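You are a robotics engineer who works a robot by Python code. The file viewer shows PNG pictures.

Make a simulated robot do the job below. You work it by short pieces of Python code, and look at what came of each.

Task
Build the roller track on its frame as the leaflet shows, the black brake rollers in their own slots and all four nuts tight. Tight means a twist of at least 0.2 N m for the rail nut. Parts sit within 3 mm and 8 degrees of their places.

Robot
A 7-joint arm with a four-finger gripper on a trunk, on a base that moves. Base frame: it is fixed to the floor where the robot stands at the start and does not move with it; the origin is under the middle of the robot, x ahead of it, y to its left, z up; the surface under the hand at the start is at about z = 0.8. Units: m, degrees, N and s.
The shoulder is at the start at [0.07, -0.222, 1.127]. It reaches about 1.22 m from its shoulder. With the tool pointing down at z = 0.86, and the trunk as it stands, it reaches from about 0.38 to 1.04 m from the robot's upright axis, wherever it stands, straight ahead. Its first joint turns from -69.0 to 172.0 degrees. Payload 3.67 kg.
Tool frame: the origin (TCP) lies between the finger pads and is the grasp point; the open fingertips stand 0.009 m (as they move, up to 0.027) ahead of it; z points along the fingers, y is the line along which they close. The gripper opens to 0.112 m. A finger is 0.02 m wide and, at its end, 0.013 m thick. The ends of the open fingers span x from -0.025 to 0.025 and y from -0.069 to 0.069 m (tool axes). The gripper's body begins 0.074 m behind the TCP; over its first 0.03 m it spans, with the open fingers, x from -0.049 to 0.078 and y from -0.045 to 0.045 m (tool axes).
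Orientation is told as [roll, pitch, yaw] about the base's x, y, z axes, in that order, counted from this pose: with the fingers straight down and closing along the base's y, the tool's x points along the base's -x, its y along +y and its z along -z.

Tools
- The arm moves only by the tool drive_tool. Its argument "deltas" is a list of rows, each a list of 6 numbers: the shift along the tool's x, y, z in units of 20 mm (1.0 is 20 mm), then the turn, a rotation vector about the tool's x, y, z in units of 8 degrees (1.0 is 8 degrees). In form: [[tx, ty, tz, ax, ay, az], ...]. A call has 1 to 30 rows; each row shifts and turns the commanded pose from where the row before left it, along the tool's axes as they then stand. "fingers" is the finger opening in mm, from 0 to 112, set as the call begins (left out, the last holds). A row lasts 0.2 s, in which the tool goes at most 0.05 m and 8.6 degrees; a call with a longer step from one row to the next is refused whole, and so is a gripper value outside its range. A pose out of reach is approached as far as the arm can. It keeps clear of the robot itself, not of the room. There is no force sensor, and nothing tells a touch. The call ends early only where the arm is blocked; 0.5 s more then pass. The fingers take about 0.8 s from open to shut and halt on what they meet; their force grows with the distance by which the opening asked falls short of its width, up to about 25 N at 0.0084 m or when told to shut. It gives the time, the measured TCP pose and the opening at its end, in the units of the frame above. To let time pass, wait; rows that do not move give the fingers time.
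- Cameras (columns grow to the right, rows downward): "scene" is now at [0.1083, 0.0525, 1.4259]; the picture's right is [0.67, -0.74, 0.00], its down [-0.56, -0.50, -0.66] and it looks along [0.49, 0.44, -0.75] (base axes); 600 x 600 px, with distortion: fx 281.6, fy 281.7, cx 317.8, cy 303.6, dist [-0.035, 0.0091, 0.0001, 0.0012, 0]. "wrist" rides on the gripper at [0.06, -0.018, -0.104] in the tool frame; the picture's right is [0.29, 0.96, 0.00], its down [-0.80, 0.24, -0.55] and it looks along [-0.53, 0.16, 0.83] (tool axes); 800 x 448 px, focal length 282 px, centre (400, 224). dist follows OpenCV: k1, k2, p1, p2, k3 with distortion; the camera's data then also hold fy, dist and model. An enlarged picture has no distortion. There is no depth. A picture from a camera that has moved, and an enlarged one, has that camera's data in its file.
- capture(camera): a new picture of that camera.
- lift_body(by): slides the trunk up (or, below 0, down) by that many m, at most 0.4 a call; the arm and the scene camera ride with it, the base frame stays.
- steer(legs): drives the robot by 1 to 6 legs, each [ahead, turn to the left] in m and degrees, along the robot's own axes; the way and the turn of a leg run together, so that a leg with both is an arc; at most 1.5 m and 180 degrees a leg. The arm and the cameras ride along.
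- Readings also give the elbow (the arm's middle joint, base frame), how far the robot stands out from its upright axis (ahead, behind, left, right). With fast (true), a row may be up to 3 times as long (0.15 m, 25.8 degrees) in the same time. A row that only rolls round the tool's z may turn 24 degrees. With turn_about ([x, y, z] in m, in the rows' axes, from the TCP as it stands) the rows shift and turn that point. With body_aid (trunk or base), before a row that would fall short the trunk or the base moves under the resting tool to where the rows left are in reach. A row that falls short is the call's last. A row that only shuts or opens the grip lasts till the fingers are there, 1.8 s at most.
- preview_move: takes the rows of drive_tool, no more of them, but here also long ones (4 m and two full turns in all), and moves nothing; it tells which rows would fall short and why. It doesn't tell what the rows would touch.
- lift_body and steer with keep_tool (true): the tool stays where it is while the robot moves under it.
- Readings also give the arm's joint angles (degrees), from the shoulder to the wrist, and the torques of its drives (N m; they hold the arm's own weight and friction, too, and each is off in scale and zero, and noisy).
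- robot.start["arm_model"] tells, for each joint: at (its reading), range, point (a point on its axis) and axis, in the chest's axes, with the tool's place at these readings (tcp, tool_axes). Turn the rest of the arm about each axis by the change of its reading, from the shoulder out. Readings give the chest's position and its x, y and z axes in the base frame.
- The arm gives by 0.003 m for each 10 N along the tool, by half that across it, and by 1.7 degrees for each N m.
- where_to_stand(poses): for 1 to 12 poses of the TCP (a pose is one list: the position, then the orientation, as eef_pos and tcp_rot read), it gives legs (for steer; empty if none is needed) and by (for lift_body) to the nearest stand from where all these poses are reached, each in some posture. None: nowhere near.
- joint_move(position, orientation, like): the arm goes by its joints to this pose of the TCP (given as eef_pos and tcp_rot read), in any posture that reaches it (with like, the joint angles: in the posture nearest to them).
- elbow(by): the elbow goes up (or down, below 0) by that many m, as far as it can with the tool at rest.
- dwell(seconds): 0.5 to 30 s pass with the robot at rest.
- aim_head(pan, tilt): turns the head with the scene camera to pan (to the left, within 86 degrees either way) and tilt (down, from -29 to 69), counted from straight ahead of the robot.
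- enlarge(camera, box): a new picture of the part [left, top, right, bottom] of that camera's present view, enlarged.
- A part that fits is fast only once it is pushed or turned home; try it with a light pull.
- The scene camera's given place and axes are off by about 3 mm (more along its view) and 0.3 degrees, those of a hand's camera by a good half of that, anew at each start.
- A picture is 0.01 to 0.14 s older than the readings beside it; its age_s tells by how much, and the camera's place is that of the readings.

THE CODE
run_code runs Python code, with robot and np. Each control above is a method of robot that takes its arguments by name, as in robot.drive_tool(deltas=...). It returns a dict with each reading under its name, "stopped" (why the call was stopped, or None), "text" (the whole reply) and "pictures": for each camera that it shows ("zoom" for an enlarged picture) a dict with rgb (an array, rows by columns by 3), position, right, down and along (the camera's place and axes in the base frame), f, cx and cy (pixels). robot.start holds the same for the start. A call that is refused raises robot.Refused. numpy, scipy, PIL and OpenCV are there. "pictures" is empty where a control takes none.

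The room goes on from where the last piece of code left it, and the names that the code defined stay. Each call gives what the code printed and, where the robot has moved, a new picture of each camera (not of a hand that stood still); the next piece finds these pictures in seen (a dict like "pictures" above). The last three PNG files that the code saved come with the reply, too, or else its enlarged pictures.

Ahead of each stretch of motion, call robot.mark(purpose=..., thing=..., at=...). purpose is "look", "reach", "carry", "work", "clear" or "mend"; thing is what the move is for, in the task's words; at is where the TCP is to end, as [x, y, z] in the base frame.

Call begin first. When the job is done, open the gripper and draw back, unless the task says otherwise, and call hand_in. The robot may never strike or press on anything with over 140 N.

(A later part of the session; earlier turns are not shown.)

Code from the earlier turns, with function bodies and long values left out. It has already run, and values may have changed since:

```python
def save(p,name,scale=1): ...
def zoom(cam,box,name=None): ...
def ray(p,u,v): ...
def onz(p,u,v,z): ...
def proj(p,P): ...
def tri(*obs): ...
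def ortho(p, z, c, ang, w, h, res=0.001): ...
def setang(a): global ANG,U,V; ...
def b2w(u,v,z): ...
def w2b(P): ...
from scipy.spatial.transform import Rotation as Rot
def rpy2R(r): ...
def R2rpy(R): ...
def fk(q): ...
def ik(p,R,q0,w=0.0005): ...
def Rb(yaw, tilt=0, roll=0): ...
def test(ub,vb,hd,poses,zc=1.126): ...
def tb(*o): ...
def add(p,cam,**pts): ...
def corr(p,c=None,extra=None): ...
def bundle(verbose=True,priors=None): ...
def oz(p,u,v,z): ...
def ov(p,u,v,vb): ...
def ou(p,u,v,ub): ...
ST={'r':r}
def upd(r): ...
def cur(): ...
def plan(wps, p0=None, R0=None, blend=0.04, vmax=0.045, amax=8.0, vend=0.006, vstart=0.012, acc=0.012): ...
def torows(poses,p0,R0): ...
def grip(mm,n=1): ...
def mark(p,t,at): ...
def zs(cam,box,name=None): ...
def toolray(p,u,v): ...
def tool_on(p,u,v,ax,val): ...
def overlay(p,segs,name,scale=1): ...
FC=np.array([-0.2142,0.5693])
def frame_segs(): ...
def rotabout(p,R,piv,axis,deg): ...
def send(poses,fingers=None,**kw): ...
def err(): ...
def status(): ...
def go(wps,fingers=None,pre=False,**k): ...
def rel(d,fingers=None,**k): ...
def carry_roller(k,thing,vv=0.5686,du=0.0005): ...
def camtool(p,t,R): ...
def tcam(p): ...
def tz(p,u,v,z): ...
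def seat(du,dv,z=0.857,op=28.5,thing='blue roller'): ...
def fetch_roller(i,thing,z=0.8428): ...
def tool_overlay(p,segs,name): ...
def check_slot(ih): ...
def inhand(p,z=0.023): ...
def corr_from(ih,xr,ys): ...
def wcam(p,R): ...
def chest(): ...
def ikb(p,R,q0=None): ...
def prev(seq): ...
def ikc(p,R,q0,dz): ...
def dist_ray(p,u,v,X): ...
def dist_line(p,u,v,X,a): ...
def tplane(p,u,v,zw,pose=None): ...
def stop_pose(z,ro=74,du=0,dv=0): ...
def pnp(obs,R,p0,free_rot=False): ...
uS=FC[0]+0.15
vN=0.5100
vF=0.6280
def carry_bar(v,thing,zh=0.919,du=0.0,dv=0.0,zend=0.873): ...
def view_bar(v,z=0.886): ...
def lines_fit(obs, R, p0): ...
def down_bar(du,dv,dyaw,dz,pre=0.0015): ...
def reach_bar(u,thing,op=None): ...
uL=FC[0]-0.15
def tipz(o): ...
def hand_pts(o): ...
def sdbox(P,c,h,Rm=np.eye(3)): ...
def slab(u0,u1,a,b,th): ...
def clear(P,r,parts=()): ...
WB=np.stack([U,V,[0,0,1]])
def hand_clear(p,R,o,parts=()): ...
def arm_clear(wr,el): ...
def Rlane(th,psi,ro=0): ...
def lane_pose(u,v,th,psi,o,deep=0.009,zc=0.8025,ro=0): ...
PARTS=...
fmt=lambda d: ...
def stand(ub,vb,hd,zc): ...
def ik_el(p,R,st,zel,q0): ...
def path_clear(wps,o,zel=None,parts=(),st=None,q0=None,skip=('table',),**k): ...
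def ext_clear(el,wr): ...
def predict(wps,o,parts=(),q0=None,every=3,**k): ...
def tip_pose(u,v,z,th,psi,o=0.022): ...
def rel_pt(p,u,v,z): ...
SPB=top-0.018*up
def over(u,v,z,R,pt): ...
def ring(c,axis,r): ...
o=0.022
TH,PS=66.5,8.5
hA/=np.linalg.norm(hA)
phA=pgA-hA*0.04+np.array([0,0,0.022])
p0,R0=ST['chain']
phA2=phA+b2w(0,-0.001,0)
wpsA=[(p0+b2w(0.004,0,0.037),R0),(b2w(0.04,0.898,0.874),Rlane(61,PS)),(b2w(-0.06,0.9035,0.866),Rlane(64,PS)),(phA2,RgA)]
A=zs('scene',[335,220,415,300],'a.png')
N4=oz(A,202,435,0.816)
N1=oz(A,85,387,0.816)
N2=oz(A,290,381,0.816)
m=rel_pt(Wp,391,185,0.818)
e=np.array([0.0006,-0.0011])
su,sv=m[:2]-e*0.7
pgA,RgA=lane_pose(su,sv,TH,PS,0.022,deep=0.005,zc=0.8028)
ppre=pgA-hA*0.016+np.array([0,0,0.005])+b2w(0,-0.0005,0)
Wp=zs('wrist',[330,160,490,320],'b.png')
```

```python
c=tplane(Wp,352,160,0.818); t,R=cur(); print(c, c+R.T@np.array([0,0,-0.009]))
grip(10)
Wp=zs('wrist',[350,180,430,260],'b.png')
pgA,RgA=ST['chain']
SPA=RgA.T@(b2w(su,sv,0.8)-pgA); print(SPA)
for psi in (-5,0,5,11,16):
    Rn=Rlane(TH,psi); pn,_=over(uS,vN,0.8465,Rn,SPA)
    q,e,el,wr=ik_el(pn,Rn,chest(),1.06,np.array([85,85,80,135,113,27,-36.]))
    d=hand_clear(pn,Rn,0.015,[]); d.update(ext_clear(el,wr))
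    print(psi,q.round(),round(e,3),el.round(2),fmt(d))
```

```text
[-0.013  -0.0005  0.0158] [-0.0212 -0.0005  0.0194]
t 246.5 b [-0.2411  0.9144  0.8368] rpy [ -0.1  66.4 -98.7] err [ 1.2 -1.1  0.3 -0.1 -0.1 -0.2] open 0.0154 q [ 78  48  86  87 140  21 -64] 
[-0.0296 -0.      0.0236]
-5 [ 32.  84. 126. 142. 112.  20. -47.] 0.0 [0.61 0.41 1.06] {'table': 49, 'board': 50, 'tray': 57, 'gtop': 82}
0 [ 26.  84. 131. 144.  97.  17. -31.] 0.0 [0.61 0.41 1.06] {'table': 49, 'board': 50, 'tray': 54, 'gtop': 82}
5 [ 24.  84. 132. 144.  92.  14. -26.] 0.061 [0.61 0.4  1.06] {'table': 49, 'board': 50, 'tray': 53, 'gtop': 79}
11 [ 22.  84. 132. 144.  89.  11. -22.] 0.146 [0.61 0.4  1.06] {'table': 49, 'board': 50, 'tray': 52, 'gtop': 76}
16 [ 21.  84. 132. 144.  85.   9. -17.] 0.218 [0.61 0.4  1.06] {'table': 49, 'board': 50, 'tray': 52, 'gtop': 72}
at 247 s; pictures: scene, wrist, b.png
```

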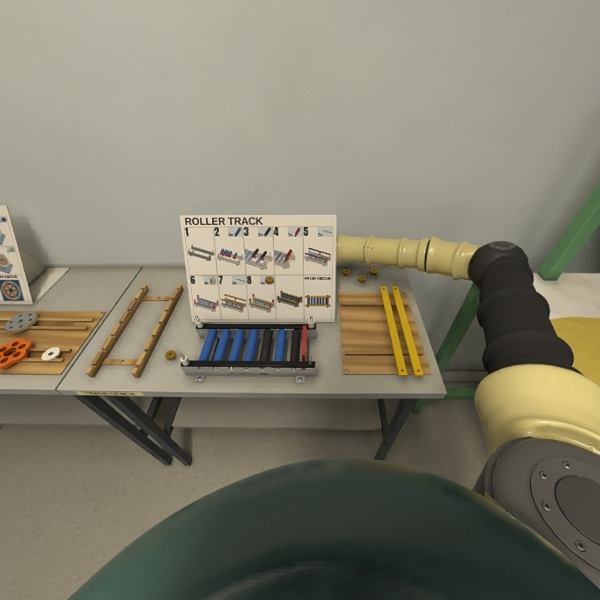

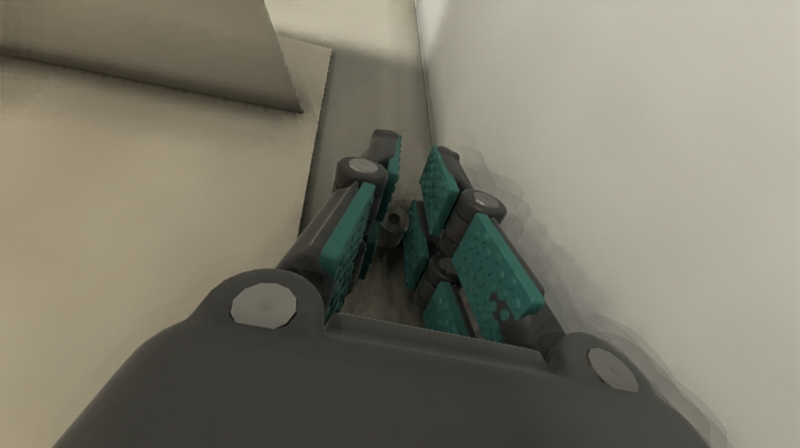

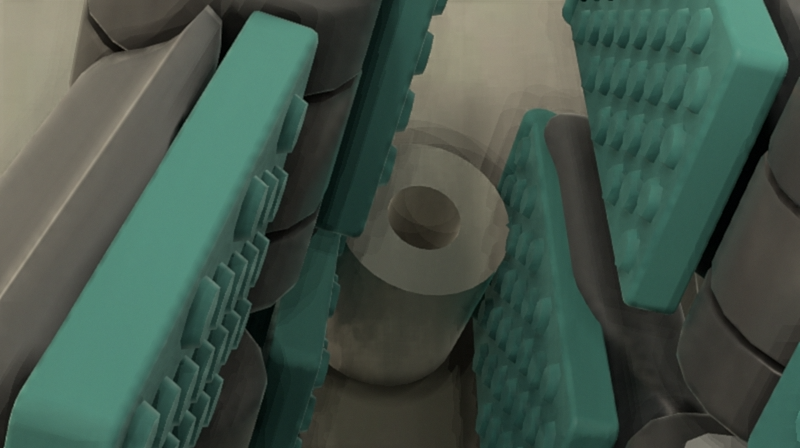

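```python
print(tplane(Wp,424,217,0.818), rel_pt(Wp,424,217,0.818))
WpA=Wp
for psi in (-12,-20):
    Rn=Rlane(TH,psi); pn,_=over(uS,vN,0.8465,Rn,SPA); ph,_=over(uS,vN,0.894,Rn,SPA)
    wps=[(pgA-hA*0.012+np.array([0,0,0.015]),RgA),(b2w(-0.10,0.905,0.868),RgA),(b2w(0.075,0.890,0.885),RgA),(b2w(0.065,0.70,0.935),Rlane(TH,-3)),(ph+b2w(0.015,0.02,0.012),Rn),(ph,Rn)]
    print(psi)
    q=predict(wps+[(pn,Rn)],0.016,[(k,v) for k,v in PARTS.items() if k!='spA'],every=2,blend=[0.01,0.04,0.04,0.04,0.015,0.0])
    go(wps+[(pn,Rn)],pre=True,blend=[0.01,0.04,0.04,0.04,0.015,0.0])
```

```text
[-0.0137  0.0004  0.0157] [-0.2499  0.9161  0.818 ]
-12
0 [-0.24  0.91  0.85] [ 78  49  86  87 141  21 -64] 0.0 [0.36 0.63 1.05] {'wall': 6, 'a_leaf': 18, 'sR': 21, 'a_sR': 23}
2 [-0.18  0.91  0.86] [ 78  54  87  91 141  24 -65] 0.0 [0.4  0.61 1.05] {'wall': 10, 'sR': 10, 'a_wall': 27, 'base': 29}
4 [-0.1   0.9   0.87] [ 76  62  90  94 144  28 -70] 0.0 [0.47 0.57 1.06] {'wall': 16, 'sR': 23, 'a_wall': 33, 'base': 35}
6 [-0.01  0.9   0.88] [ 74  70  93  95 148  34 -75] 0.0 [0.52 0.53 1.07] {'wall': 23, 'a_wall': 41, 'base': 41, 'nut1': 43}
8 [0.06 0.88 0.89] [ 73  76  94  97 152  39 -80] 0.0 [0.56 0.49 1.08] {'nut1': 37, 'wall': 38, 'nut4': 49, 'board': 50}
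10 [0.07 0.81 0.91] [ 73  82  95 106 151  40 -79] 0.0 [0.59 0.45 1.09] {'leaf': 41, 'board': 52, 'nut4': 71, 'nut1': 84}
12 [0.07 0.72 0.93] [ 73  88  95 116 150  40 -78] 0.0 [0.61 0.41 1.11] {'leaf': 32, 'board': 74, 'tray': 87, 'base': 102}
14 [0.03 0.65 0.94] [ 73  89  95 125 147  38 -75] 0.0 [0.62 0.39 1.11] {'leaf': 66, 'board': 83, 'tray': 86, 'base': 104}
16 [-0.01  0.57  0.94] [ 73  88  94 134 140  33 -69] 0.0 [0.62 0.4  1.11] {'tray': 86, 'board': 96, 'leaf': 127, 'gtop': 131}
18 [-0.05  0.51  0.93] [ 72  85  91 140 130  26 -61] 0.0 [0.6  0.43 1.1 ] {'tray': 86, 'board': 92, 'gtop': 122, 'shelf': 148}
20 [-0.05  0.51  0.89] [ 69  84  90 139 131  24 -66] 0.0 [0.6  0.43 1.09] {'board': 56, 'tray': 83, 'gtop': 102, 'a_board': 112}
21 [-0.05  0.51  0.88] [ 69  83  89 139 131  24 -67] 0.0 [0.6  0.44 1.09] {'board': 50, 'tray': 82, 'gtop': 99, 'a_board': 106}
22 every row is in reach
-20
0 [-0.24  0.91  0.85] [ 78  49  86  87 141  21 -64] 0.0 [0.36 0.63 1.05] {'wall': 6, 'a_leaf': 18, 'sR': 21, 'a_sR': 23}
2 [-0.18  0.91  0.86] [ 78  54  87  91 141  24 -65] 0.0 [0.4  0.61 1.05] {'wall': 10, 'sR': 10, 'a_wall': 27, 'base': 29}
4 [-0.1   0.9   0.87] [ 76  62  90  94 144  28 -70] 0.0 [0.47 0.57 1.06] {'wall': 16, 'sR': 23, 'a_wall': 33, 'base': 35}
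6 [-0.01  0.9   0.88] [ 74  70  93  95 148  34 -75] 0.0 [0.52 0.53 1.07] {'wall': 23, 'a_wall': 41, 'base': 41, 'nut1': 43}
8 [0.06 0.88 0.89] [ 73  76  94  97 152  39 -80] 0.0 [0.56 0.49 1.08] {'nut1': 37, 'wall': 38, 'nut4': 49, 'board': 50}
10 [0.07 0.81 0.91] [ 73  82  95 106 151  40 -79] 0.0 [0.59 0.45 1.09] {'leaf': 41, 'board': 52, 'nut4': 71, 'nut1': 83}
12 [0.07 0.72 0.93] [ 73  88  95 116 150  40 -78] 0.0 [0.61 0.41 1.11] {'leaf': 32, 'board': 74, 'tray': 87, 'base': 102}
14 [0.03 0.65 0.94] [ 73  88  95 124 148  40 -77] 0.0 [0.62 0.4  1.11] {'leaf': 66, 'board': 83, 'tray': 87, 'base': 103}
16 [-0.01  0.58  0.94] [ 73  86  94 131 144  39 -74] 0.0 [0.61 0.42 1.1 ] {'tray': 87, 'board': 95, 'leaf': 123, 'gtop': 130}
18 [-0.05  0.51  0.93] [ 73  82  92 137 138  35 -70] 0.0 [0.59 0.44 1.09] {'tray': 90, 'board': 91, 'gtop': 121, 'a_board': 149}
20 [-0.05  0.51  0.89] [ 70  81  91 135 138  33 -74] 0.0 [0.59 0.45 1.08] {'board': 56, 'tray': 87, 'gtop': 101, 'a_board': 112}
21 [-0.05  0.51  0.88] [ 69  81  90 135 138  33 -75] 0.0 [0.59 0.45 1.08] {'board': 50, 'tray': 86, 'gtop': 97, 'a_board': 106}
22 every row is in reach
at 247 s; pictures: scene, wrist
```

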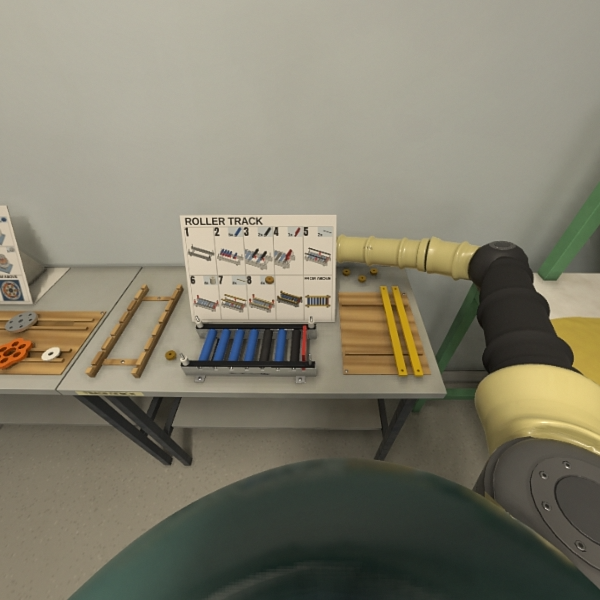

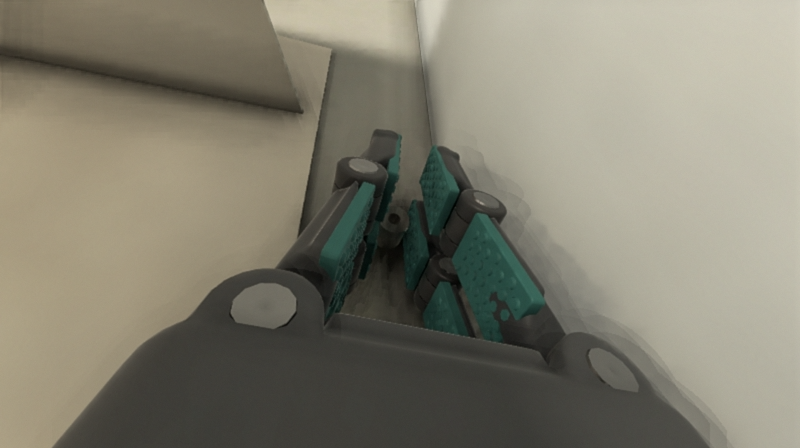

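```python
offFR=w2b(b2w(-0.0584,0.6270,0.9187)+Rlane(58,0)@SPB)-np.array([uS,vF,0]); print(offFR)
SPA=np.array([-0.0299,0.0002,0.0232])
Rn=Rlane(TH,-14); ph,_=over(uS+offFR[0]*0.7,vN+offFR[1]*0.7,0.892,Rn,SPA); pn=ph+np.array([0,0,0.8485-0.892])
mark("carry","spacer",pn)
wps=[(pgA-hA*0.012+np.array([0,0,0.015]),RgA),(b2w(-0.10,0.906,0.868),RgA),(b2w(0.075,0.890,0.885),RgA),(b2w(0.065,0.70,0.935),Rlane(TH,-3)),(ph+b2w(0.015,0.02,0.012),Rn),(ph,Rn)]
go(wps,blend=[0.01,0.04,0.04,0.04,0.015],vstart=0.008,vend=0.004)
print(ST['r']['joint torques'])
A=zs('scene',[290,330,330,370],'a.png')
Wp=zs('wrist',[330,170,470,310],'b.png')
```

```text
[-0.0018 -0.0008  0.8795]
t 251.7 b [-0.0561  0.5111  0.929 ] rpy [  0.   66.4 -76. ] err [ 0.2 -0.4  0.3  0.  -0.1 -0. ] open 0.0154 q [ 78  84  87 140 133  28 -63] 
[17.22, 5.84, 15.07, 4.44, 0.57, -0.6, -0.07]
at 252 s; pictures: scene, wrist, a.png, b.png
```

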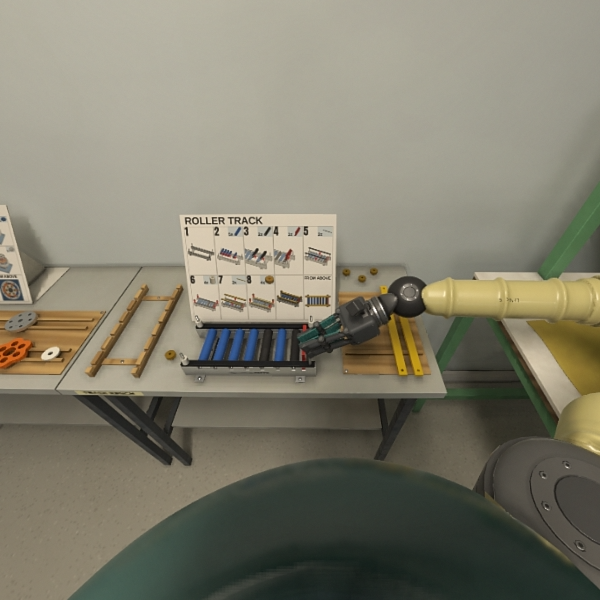

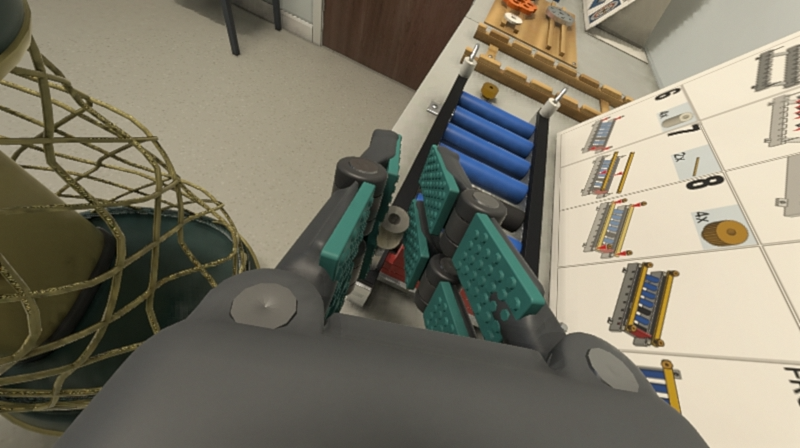

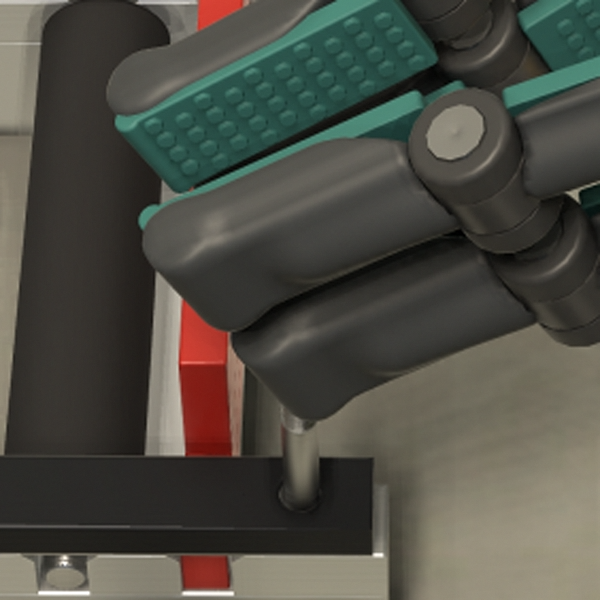

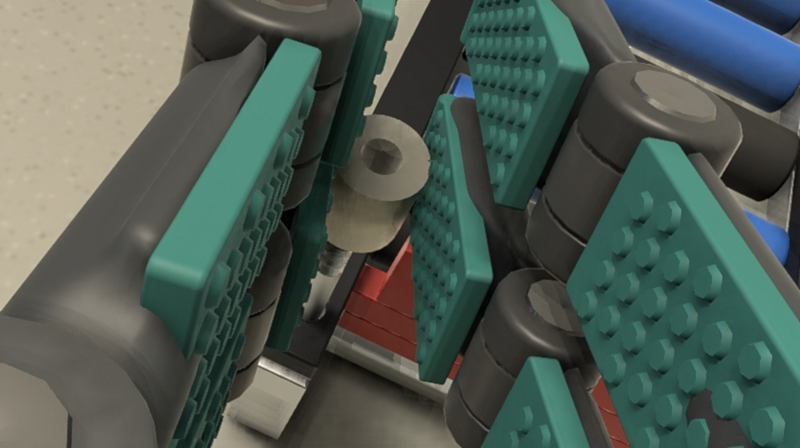

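```python
Wa=zs('wrist',[340,225,420,305],'a.png')
Wb=zs('wrist',[450,30,590,130],'b.png')
Wc=zs('wrist',[350,180,430,260],'c.png')
```

```text
at 252 s; pictures: a.png, b.png, c.png
```

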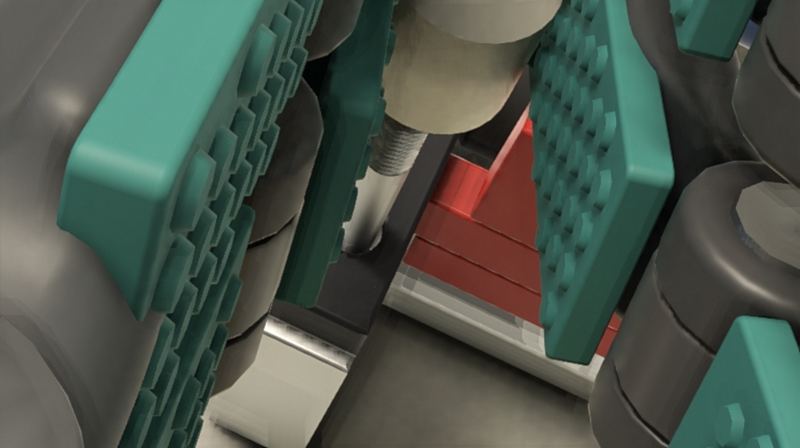

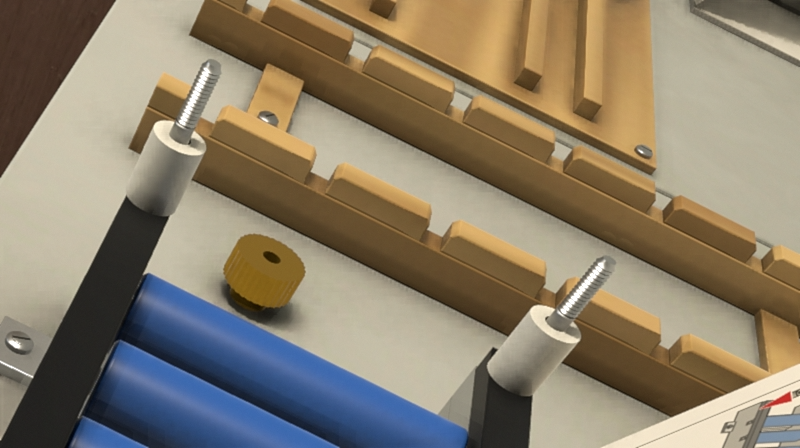

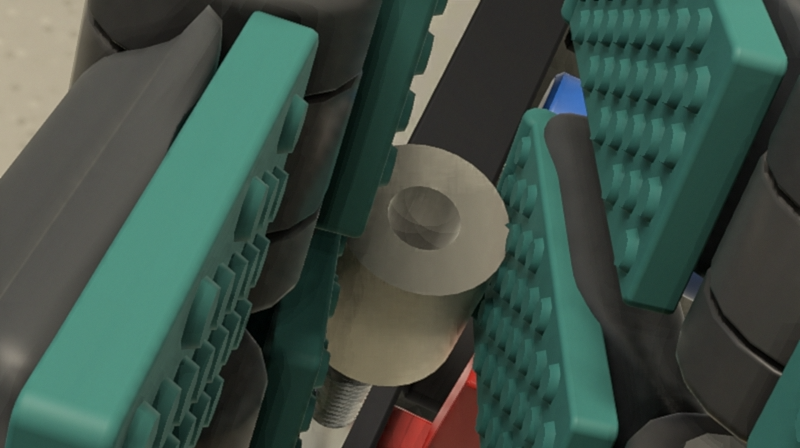

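```python
t,R=cur(); Rc_=ST['chain'][1]
obs=[(Wa,358.5,233.5,(uS,vN,0.8465)),(Wb,211,67,(uL,vN,0.886)),(Wb,606,263,(uL,vF,0.886))]
pp_,RR,res,x=pnp(obs,Rc_,ST['chain'][0],free_rot=True); print(res.round(1),x.round(2))
top=np.array([-0.0137,0.0004,0.0157]); up=RR.T@np.array([0,0,1.])
print('spacer bottom',w2b(pp_+RR@(top-up*0.018)),'target',uS,vN)
segs=[(ring(top,up,0.008),(255,0,0)),(ring(top-up*0.018,up,0.008),(255,0,0))]
zb=w2b(pp_+RR@top)[2]
for z in (0.8465,0.867,0.886): segs.append((ring(top+up*(z-zb),up,0.003),(0,255,0)))
for z in (0.8465,0.867,0.886): segs.append((ring(RR.T@(b2w(uS,vN,z)-pp_),up,0.003),(0,128,255)))
Wd=zs('wrist',[350,205,425,280])
tool_overlay(Wd,segs,'a.png')
```

```text
[-0.4 -0.1  1.   0.6 -0.1 -0.3  0.   0.2 -2.4] [ 0.57 -2.19  1.08  0.    0.03 -0.36]
spacer bottom [-0.0629  0.5095  0.8929] target -0.06420000000000001 0.51
at 252 s; pictures: a.png
```

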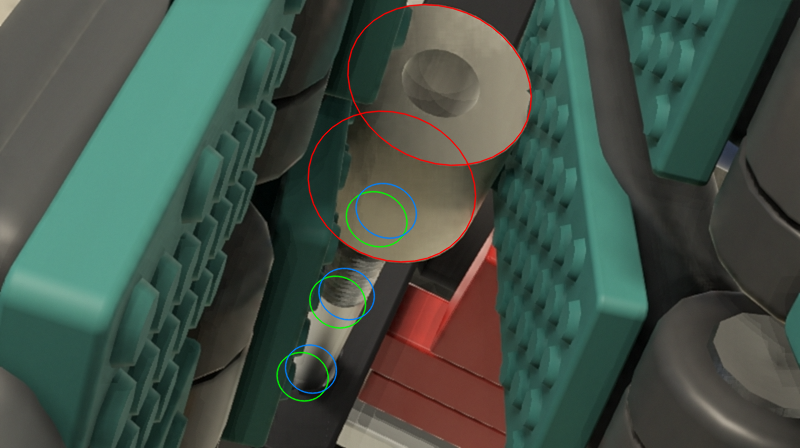

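```python
p0,R0=ST['chain']
go([(p0+b2w(-0.0012,0.0005,-0.003),R0),(p0+b2w(-0.0012,0.0005,-0.012),R0)],vend=0.002,vstart=0.002,acc=0.001,vmax=0.004,blend=0.0005)
print(ST['r']['joint torques'])
Wd=zs('wrist',[350,205,425,280])
tool_overlay(Wd,segs[:2],'a.png')
```

```text
t 253.0 b [-0.0559  0.5126  0.9173] rpy [ -0.2  66.5 -76.2] err [ 1.7  0.6  0.6 -0.1 -0.   0. ] open 0.0154 q [ 79  84  85 139 133  28 -64] 
[18.07, 6.34, 16.05, 4.22, 0.71, -0.67, -0.15]
at 253 s; pictures: scene, wrist, a.png
```

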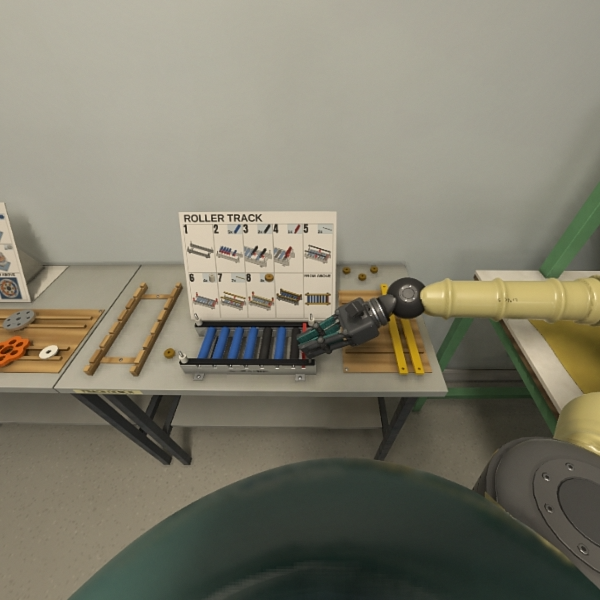

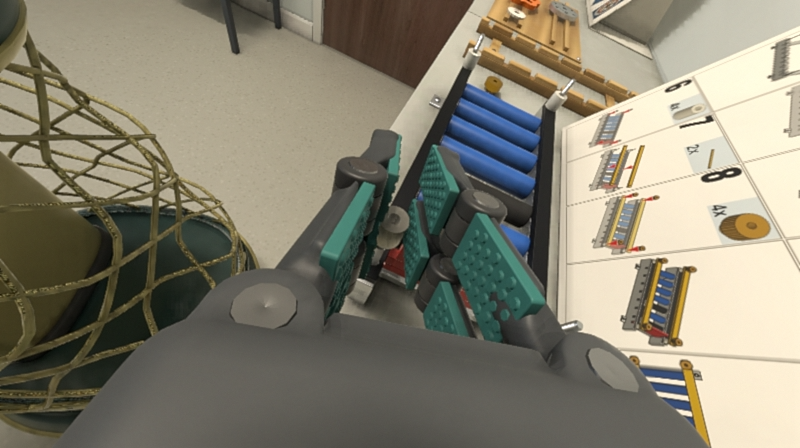

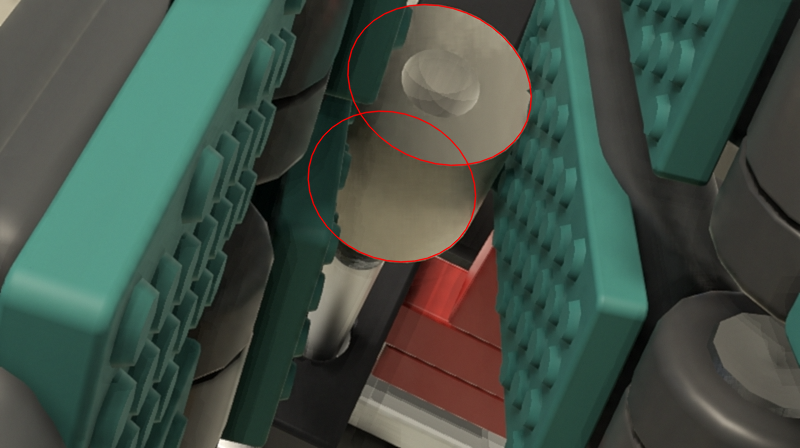

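```python
r=rel((0,0,-0.031),vmax=0.009,vstart=0.004,vend=0.003,acc=0.003)
print(ST['r']['joint torques'])
Wd=zs('wrist',[350,195,425,270])
tool_overlay(Wd,segs[:2],'a.png')
p0,R0=ST['chain']
PARTS.pop('spA',None); PARTS['nut4']=(0.1009,0.8671,0.013,0.016)
for u in (0.1638,):
    wps=[(p0-R0[:,2]*0.03+np.array([0,0,0.012]),R0),(b2w(0.06,0.58,0.935),Rb(-115,30)),(b2w(u,0.6585,0.925),Rb(-180)),(b2w(u,0.6585,0.885),Rb(-180))]
    q=predict(wps+[(b2w(u,0.6585,0.842),Rb(-180))],0.024,list(PARTS.items()),every=2,blend=[0.015,0.05,0.02,0])
    go(wps,pre=True,blend=[0.015,0.05,0.02])
```

```text
t 254.3 b [-0.0565  0.5111  0.8866] rpy [ -0.1  66.6 -76.2] err [ 1.1 -0.9  0.9 -0.1  0.1 -0.1] open 0.0148 q [ 77  83  83 138 134  26 -68] 
[17.02, 8.53, 14.28, 2.41, 0.12, -0.71, -0.04]
0 [-0.05  0.51  0.89] [ 77  84  83 138 135  27 -69] 0.0 [0.6  0.43 1.09] {'board': 59, 'tray': 81, 'gtop': 104, 'a_board': 117}
2 [-0.02  0.53  0.91] [ 80  89  85 140 128  30 -57] 0.0 [0.62 0.4  1.1 ] {'board': 74, 'tray': 78, 'gtop': 122, 'shelf': 143}
4 [0.01 0.54 0.92] [ 82  91  88 143 105  36 -25] 0.0 [0.63 0.38 1.11] {'board': 65, 'tray': 79, 'shelf': 135, 'leaf': 141}
6 [0.03 0.56 0.93] [ 84  92  93 144  92  48  -3] 0.011 [0.63 0.38 1.11] {'board': 69, 'tray': 81, 'shelf': 132, 'leaf': 135}
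8 [0.06 0.58 0.93] [ 80  90 102 144  87  61  13] 0.017 [0.62 0.39 1.11] {'board': 76, 'tray': 85, 'leaf': 123, 'shelf': 131}
10 [0.08 0.6  0.93] [ 81  88 102 143  85  70  28] 0.0 [0.62 0.4  1.11] {'board': 76, 'tray': 87, 'leaf': 119, 'shelf': 131}
12 [0.11 0.61 0.93] [ 82  87 103 140  86  78  40] 0.0 [0.61 0.41 1.11] {'board': 76, 'tray': 89, 'leaf': 122, 'shelf': 132}
14 [0.13 0.63 0.93] [ 82  85 103 136  88  85  51] 0.0 [0.6  0.43 1.11] {'board': 76, 'tray': 92, 'leaf': 121, 'shelf': 134}
16 [0.15 0.65 0.93] [ 83  84 102 131  91  91  62] 0.0 [0.6  0.44 1.11] {'board': 76, 'tray': 95, 'leaf': 132, 'shelf': 135}
18 [0.16 0.66 0.89] [ 80  83 100 129  89  91  67] 0.0 [0.59 0.44 1.1 ] {'board': 37, 'tray': 92, 'leaf': 131, 'shelf': 142}
20 [0.16 0.66 0.85] [ 77  83  98 128  86  87  68] 0.0 [0.59 0.44 1.1 ] {'board': 0, 'tray': 89, 'leaf': 124, 'base': 134}
21 [0.16 0.66 0.84] [ 77  83  97 128  85  87  68] 0.0 [0.59 0.44 1.1 ] {'board': -6, 'tray': 89, 'leaf': 124, 'base': 134}
21 would fall short: row 8 (row 8: joint 4 at its end (1 is at the shoulder); short by 0.016 m and 8.0 degrees; another posture of the arm reaches the last pose; with body_aid the robot looks for a place from which the rows are in reach)
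at 254 s; pictures: scene, wrist, a.png
```

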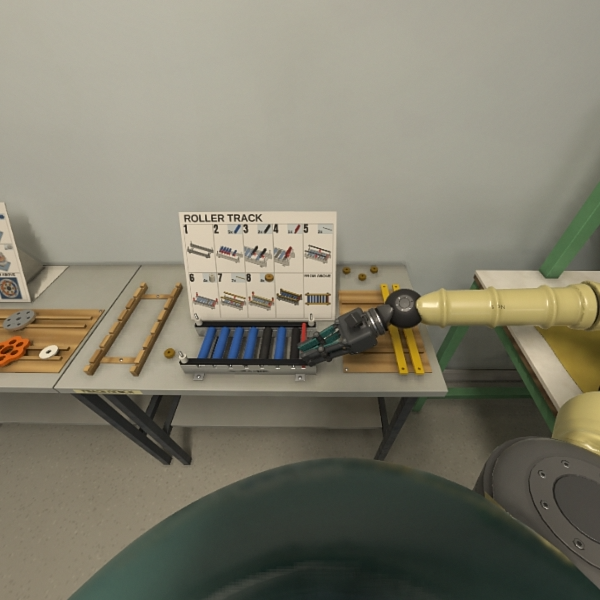

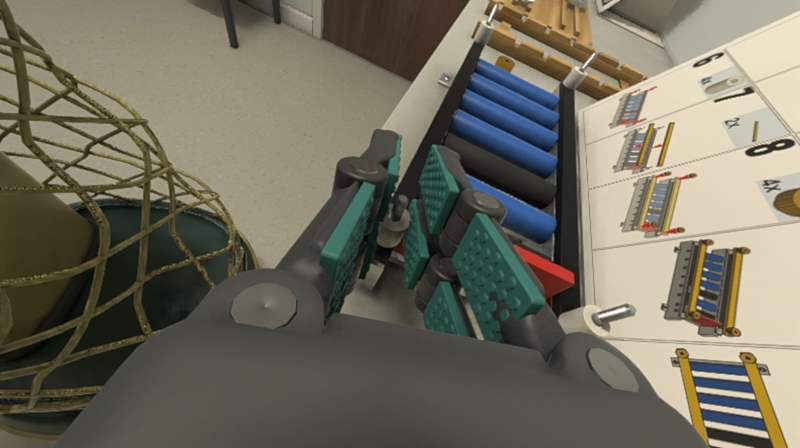

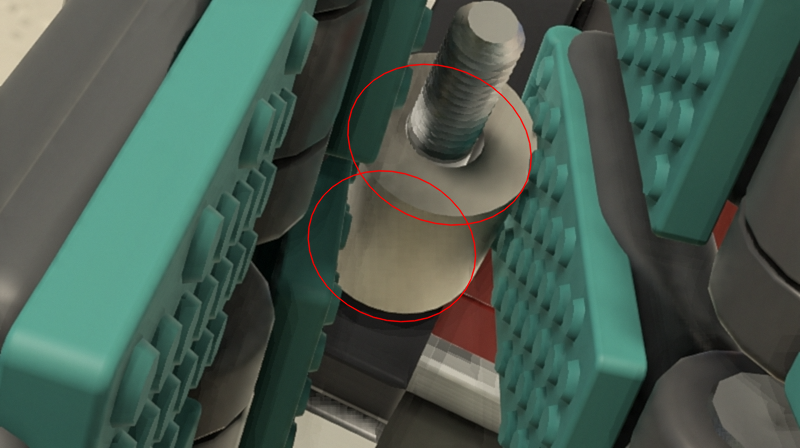

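```python
u=0.1638
wps=[(p0-R0[:,2]*0.03+np.array([0,0,0.012]),R0),(b2w(0.045,0.625,0.93),Rb(-108,36)),(b2w(u-0.01,0.6585,0.925),Rb(-174,3)),(b2w(u,0.6585,0.885),Rb(-180))]
q=predict(wps,0.024,list(PARTS.items()),every=2,blend=[0.015,0.05,0.02])
go(wps,pre=True,blend=[0.015,0.05,0.02])
```

```text
0 [-0.05  0.51  0.89] [ 77  84  83 138 136  27 -69] 0.0 [0.6  0.43 1.09] {'board': 59, 'tray': 81, 'gtop': 104, 'a_board': 117}
2 [-0.02  0.53  0.91] [ 80  88  85 139 129  31 -58] 0.0 [0.62 0.4  1.1 ] {'board': 73, 'tray': 78, 'gtop': 122, 'shelf': 143}
4 [0.01 0.57 0.92] [ 83  90  88 139 107  37 -27] 0.0 [0.62 0.39 1.11] {'board': 64, 'tray': 80, 'leaf': 116, 'base': 120}
6 [0.03 0.61 0.93] [ 86  89  91 139  93  48  -6] 0.0 [0.62 0.4  1.11] {'board': 69, 'tray': 84, 'leaf': 94, 'base': 109}
8 [0.06 0.63 0.93] [ 88  88  92 138  87  59  11] 0.0 [0.61 0.4  1.11] {'board': 72, 'leaf': 81, 'tray': 87, 'base': 119}
10 [0.08 0.64 0.93] [ 89  87  93 138  85  67  26] 0.0 [0.61 0.41 1.11] {'board': 71, 'tray': 90, 'leaf': 91, 'base': 125}
12 [0.11 0.64 0.93] [ 90  86  93 136  86  76  40] 0.0 [0.61 0.42 1.12] {'board': 72, 'tray': 93, 'leaf': 101, 'base': 129}
14 [0.13 0.65 0.93] [ 91  84  93 134  87  84  52] 0.0 [0.6  0.43 1.12] {'board': 73, 'tray': 98, 'leaf': 111, 'shelf': 128}
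16 [0.15 0.66 0.92] [ 91  83  93 130  90  91  63] 0.0 [0.59 0.44 1.12] {'board': 72, 'tray': 101, 'shelf': 128, 'leaf': 130}
18 [0.16 0.66 0.89] [ 89  83  91 129  89  90  67] 0.0 [0.59 0.44 1.11] {'board': 42, 'tray': 98, 'leaf': 131, 'shelf': 133}
19 [0.16 0.66 0.89] [ 88  83  91 129  89  89  68] 0.0 [0.59 0.44 1.11] {'board': 37, 'tray': 97, 'leaf': 131, 'shelf': 134}
20 every row is in reach
at 254 s; pictures: scene, wrist
```

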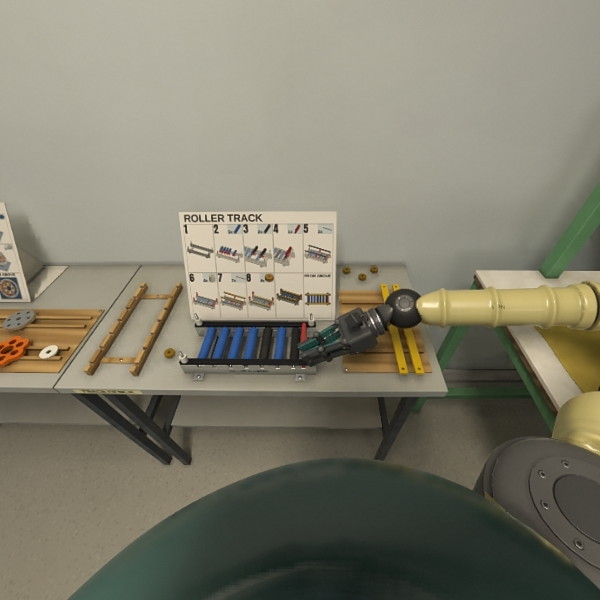

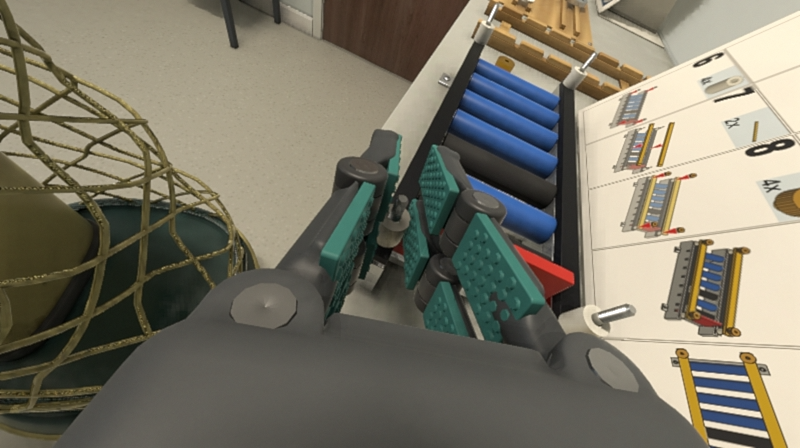

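```python
mark("clear","spacer",wps[0][0])
grip(25)
mark("reach","yellow rail",b2w(u,0.6585,0.842))
go(wps,blend=[0.015,0.05,0.02])
A=zs('scene',[280,310,350,390],'a.png')
B=zs('scene',[388,345,428,385],'b.png')
Wp=zs('wrist',[250,50,550,350],'c.png')
```

```text
t 255.1 b [-0.0549  0.5122  0.8865] rpy [ -0.3  66.4 -76.2] err [ 2.6  0.2  0.8 -0.1 -0.1  0. ] open 0.0252 q [ 77  83  83 138 134  26 -69] 
t 259.6 b [0.165  0.6591 0.8879] rpy [   0.1    0.  -179.8] err [ 1.2  0.6  2.9  0.  -0.1  0.2] open 0.0252 q [ 96  83  83 129  90  89  67]
at 260 s; pictures: scene, wrist, a.png, b.png, c.png
```

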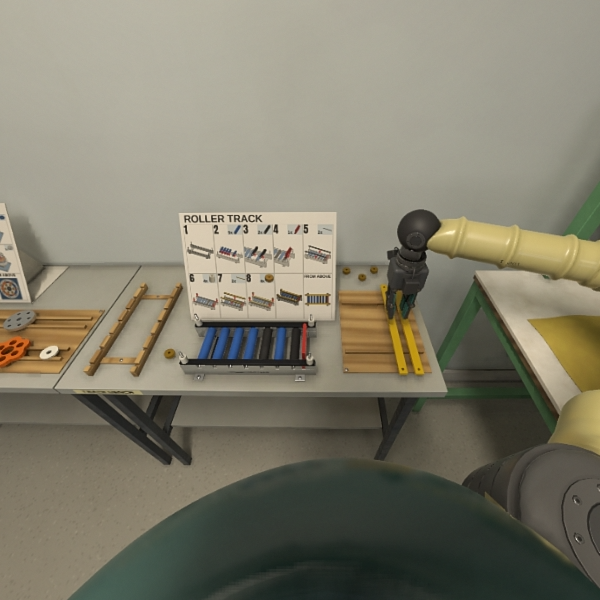

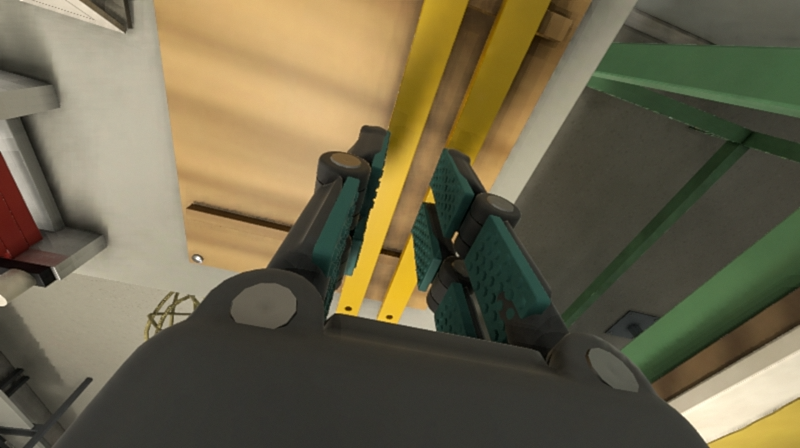

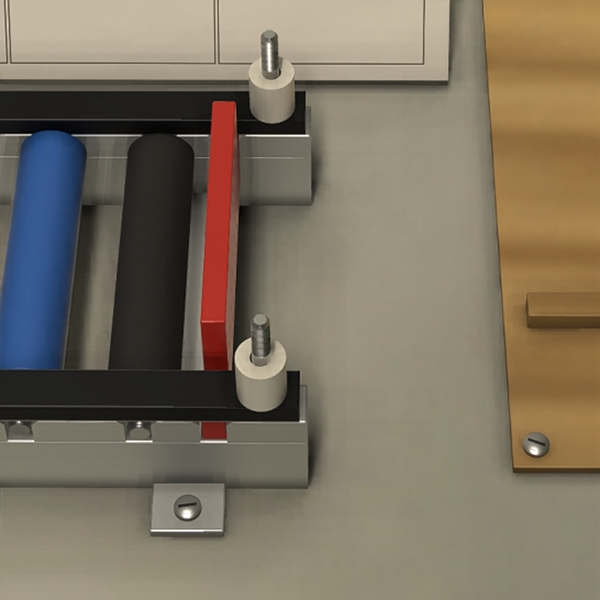

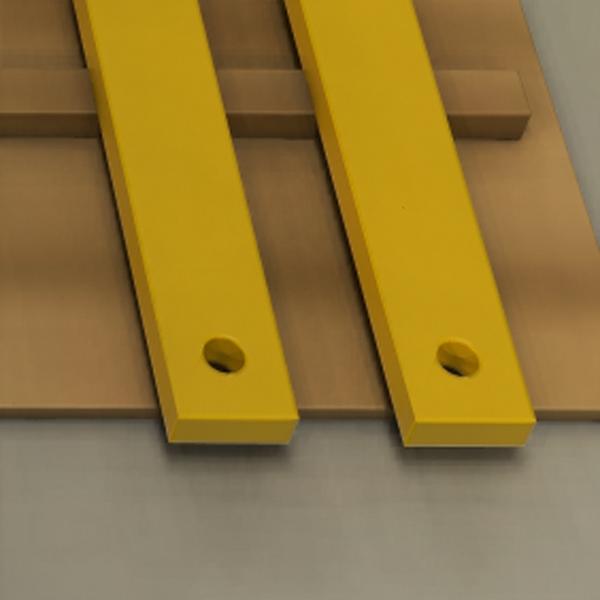

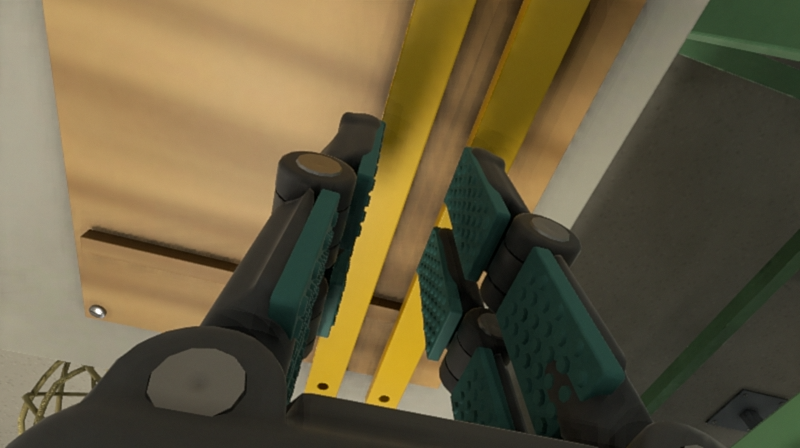

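```python
print(oz(B,224,355,0.821),oz(B,458,358,0.821))
Wa=zs('wrist',[380,0,480,100],'a.png')
Wb=zs('wrist',[320,255,420,330],'b.png')
```

```text
[0.1622 0.508  0.821 ] [0.2014 0.5077 0.821 ]
at 260 s; pictures: a.png, b.png
```

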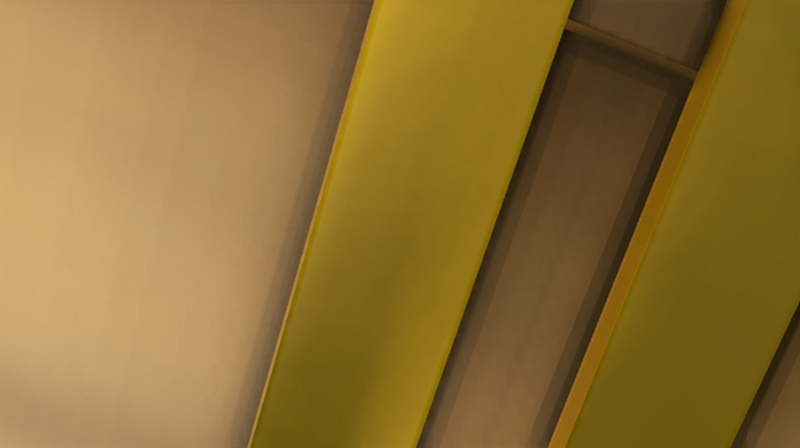

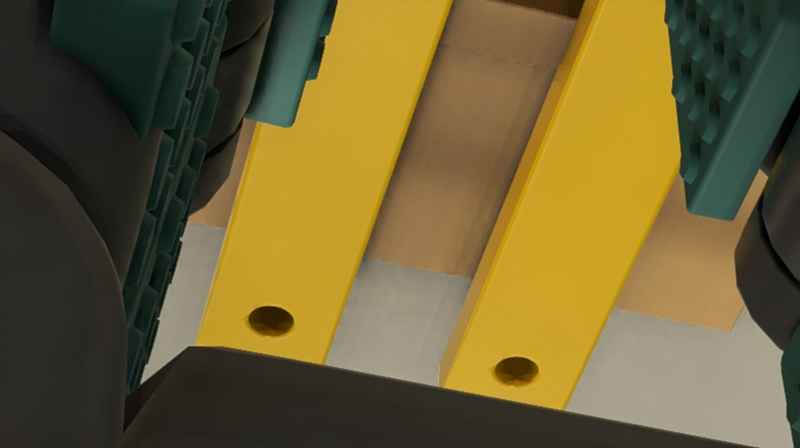

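```python
for zt in (0.064,0.0655,0.067):
    print(zt)
    print(' L edge',tz(Wa,375,5,zt),tz(Wa,254,440,zt),' R edge',tz(Wa,571,5,zt),tz(Wa,418,440,zt))
    print(' hole',tz(Wb,271,321,zt),tz(Wb,516,371,zt), 'edges',tz(Wb,204,330,zt),tz(Wb,326,362,zt))
```

```text
0.064
 L edge [ 0.0773 -0.0122  0.064 ] [ 0.033  -0.0123  0.064 ]  R edge [0.0833 0.0076 0.064 ] [0.0389 0.0071 0.064 ]
 hole [-0.1468 -0.0046  0.064 ] [-0.1471  0.0336  0.064 ] edges [-0.1517 -0.0138  0.064 ] [-0.1535  0.0053  0.064 ]
0.0655
 L edge [ 0.0775 -0.0121  0.0655] [ 0.0328 -0.0122  0.0655]  R edge [0.0835 0.0078 0.0655] [0.0387 0.0073 0.0655]
 hole [-0.1486 -0.0044  0.0655] [-0.149   0.0341  0.0655] edges [-0.1536 -0.0138  0.0655] [-0.1554  0.0055  0.0655]
0.067
 L edge [ 0.0776 -0.012   0.067 ] [ 0.0326 -0.0122  0.067 ]  R edge [0.0837 0.008  0.067 ] [0.0385 0.0076 0.067 ]
 hole [-0.1504 -0.0043  0.067 ] [-0.1508  0.0345  0.067 ] edges [-0.1555 -0.0137  0.067 ] [-0.1573  0.0057  0.067 ]
at 260 s; pictures: none, as the robot has not moved
```

```python
p0,R0=ST['chain']; R1=Rot.from_euler('z',-0.4,degrees=True).as_matrix()@R0
go([(p0+b2w(-0.0027,-0.0003,-0.025),R1),(p0+b2w(-0.0027,-0.0003,-0.0460),R1)],vmax=0.014,vstart=0.006,vend=0.003,acc=0.004,blend=0.008)
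print(ST['r']['joint torques'])
Wa=zs('wrist',[380,0,520,130],'a.png')
```

```text
t 261.1 b [0.1634 0.6586 0.8405] rpy [  0.   0. 180.] err [ 2.3  0.4  1.5 -0.  -0.   0.3] open 0.0252 q [ 93  83  79 128  85  83  68] 
[20.79, -3.12, 17.33, 2.75, -0.01, 0.01, -0.06]
at 261 s; pictures: scene, wrist, a.png
```

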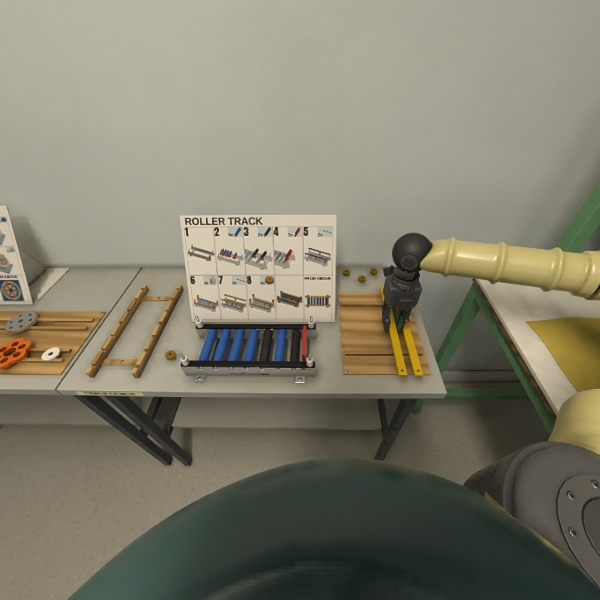

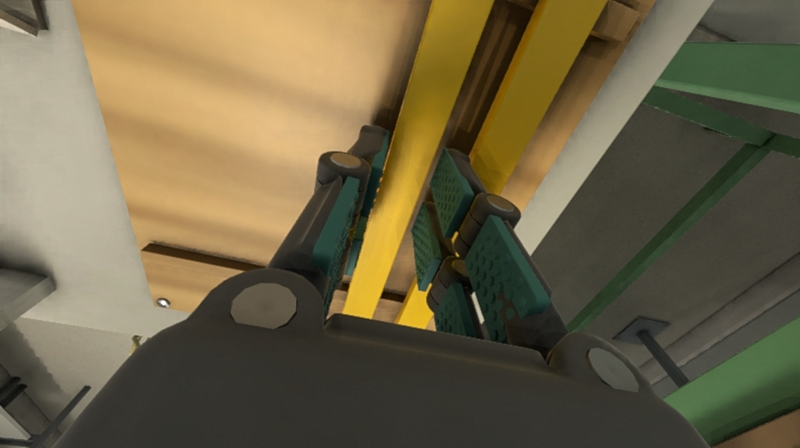

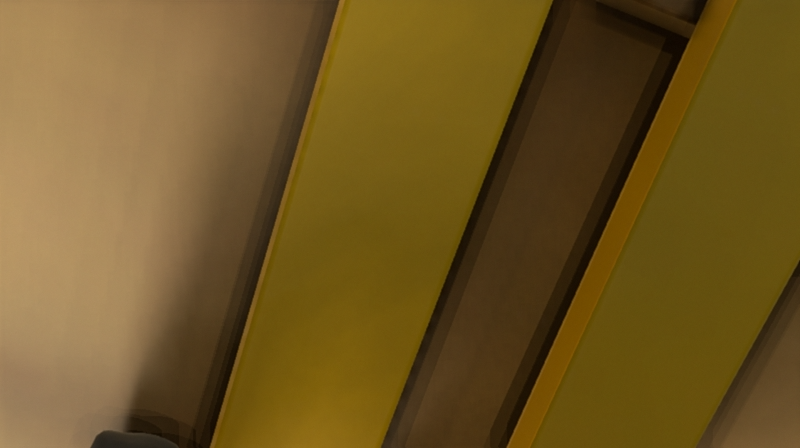

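```python
for xy in [(345,5),(222,440),(551,5),(386,440)]: print(tz(Wa,*xy,0.0205))
grip(10)
Wa=zs('wrist',[380,0,520,130],'a.png')
def rail_clear(wps,**k):
    poses=plan(wps,*ST['chain'],**k); best={}
    H=np.array([(x,y,z) for x in np.linspace(-0.165,0.165,12) for y in (-0.01,0.01) for z in (0.0205,0.0285)])
    for p,R in poses:
        d=clear((p+H@R.T)@WB.T,np.zeros(len(H)))
        for k_,v in d.items(): best[k_]=min(best.get(k_,9),v)
    return fmt(best)
def rail_wps(v,zh=0.921,du=0,dv=0):
    p0,R0=ST['chain']; b0=w2b(p0); T=b2w(FC[0]+du,v+dv,zh)
    return [(b2w(b0[0],b0[1]-0.005,0.915),R0),(b2w(0.09,0.62,0.945),Rb(-150)),(b2w(-0.07,min(v,0.6)*0.5+0.3,0.947),Rb(-103)),(T+[0,0,0.018],Rb(-90)),(T,Rb(-90))]
wps=rail_wps(vF); bl=[0.03,0.05,0.05,0.01]
print(rail_clear(wps,blend=bl))
q=predict(wps,0.02,list(PARTS.items()),every=2,blend=bl)
go(wps,pre=True,blend=bl)
```

```text
[ 0.0738 -0.0106  0.0205]
[ 0.0288 -0.0102  0.0205]
[0.0799 0.0094 0.0205]
[0.0348 0.0096 0.0205]
t 261.7 b [0.163  0.6587 0.841 ] rpy [ -0.1   0.  180. ] err [1.9 0.5 2.  0.  0.1 0.3] open 0.0202 q [ 93  83  79 128  85  83  68] 
{'leaf': -1, 'board': 1, 'table': 22, 'sR': 55}
0 [0.16 0.66 0.85] [ 94  83  79 128  86  84  69] 0.0 [0.59 0.45 1.12] {'board': 3, 'tray': 108, 'shelf': 122, 'leaf': 123}
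2 [0.16 0.65 0.9 ] [ 97  83  83 129  91  89  68] 0.0 [0.59 0.44 1.13] {'board': 57, 'tray': 112, 'shelf': 114, 'leaf': 133}
4 [0.13 0.64 0.93] [ 99  80  84 131  93  91  59] 0.0 [0.58 0.46 1.14] {'board': 81, 'shelf': 108, 'leaf': 118, 'tray': 125}
6 [0.09 0.62 0.94] [100  76  85 133  95  92  50] 0.0 [0.55 0.49 1.15] {'board': 95, 'shelf': 104, 'leaf': 114, 'base': 136}
8 [0.04 0.61 0.95] [ 99  70  85 132  95  91  40] 0.0 [0.51 0.54 1.16] {'leaf': 96, 'board': 98, 'shelf': 112, 'base': 126}
10 [-0.01  0.61  0.95] [ 99  63  86 131  96  90  30] 0.0 [0.47 0.57 1.16] {'leaf': 97, 'board': 99, 'base': 126, 'shelf': 135}
12 [-0.07  0.6   0.95] [ 98  55  86 129  96  90  20] 0.0 [0.41 0.61 1.17] {'leaf': 104, 'board': 117, 'base': 129, 'sR': 135}
14 [-0.15  0.62  0.94] [ 97  46  87 122  95  89  14] 0.0 [0.33 0.65 1.17] {'leaf': 94, 'base': 122, 'sR': 135, 'board': 172}
16 [-0.21  0.63  0.94] [ 96  39  87 115  95  88   9] 0.0 [0.27 0.66 1.17] {'leaf': 83, 'base': 114, 'sL': 145, 'sR': 153}
18 [-0.21  0.63  0.92] [ 95  38  86 115  93  87   9] 0.0 [0.27 0.67 1.16] {'leaf': 75, 'base': 99, 'sL': 140, 'sR': 152}
19 every row is in reach
at 262 s; pictures: scene, wrist, a.png
```

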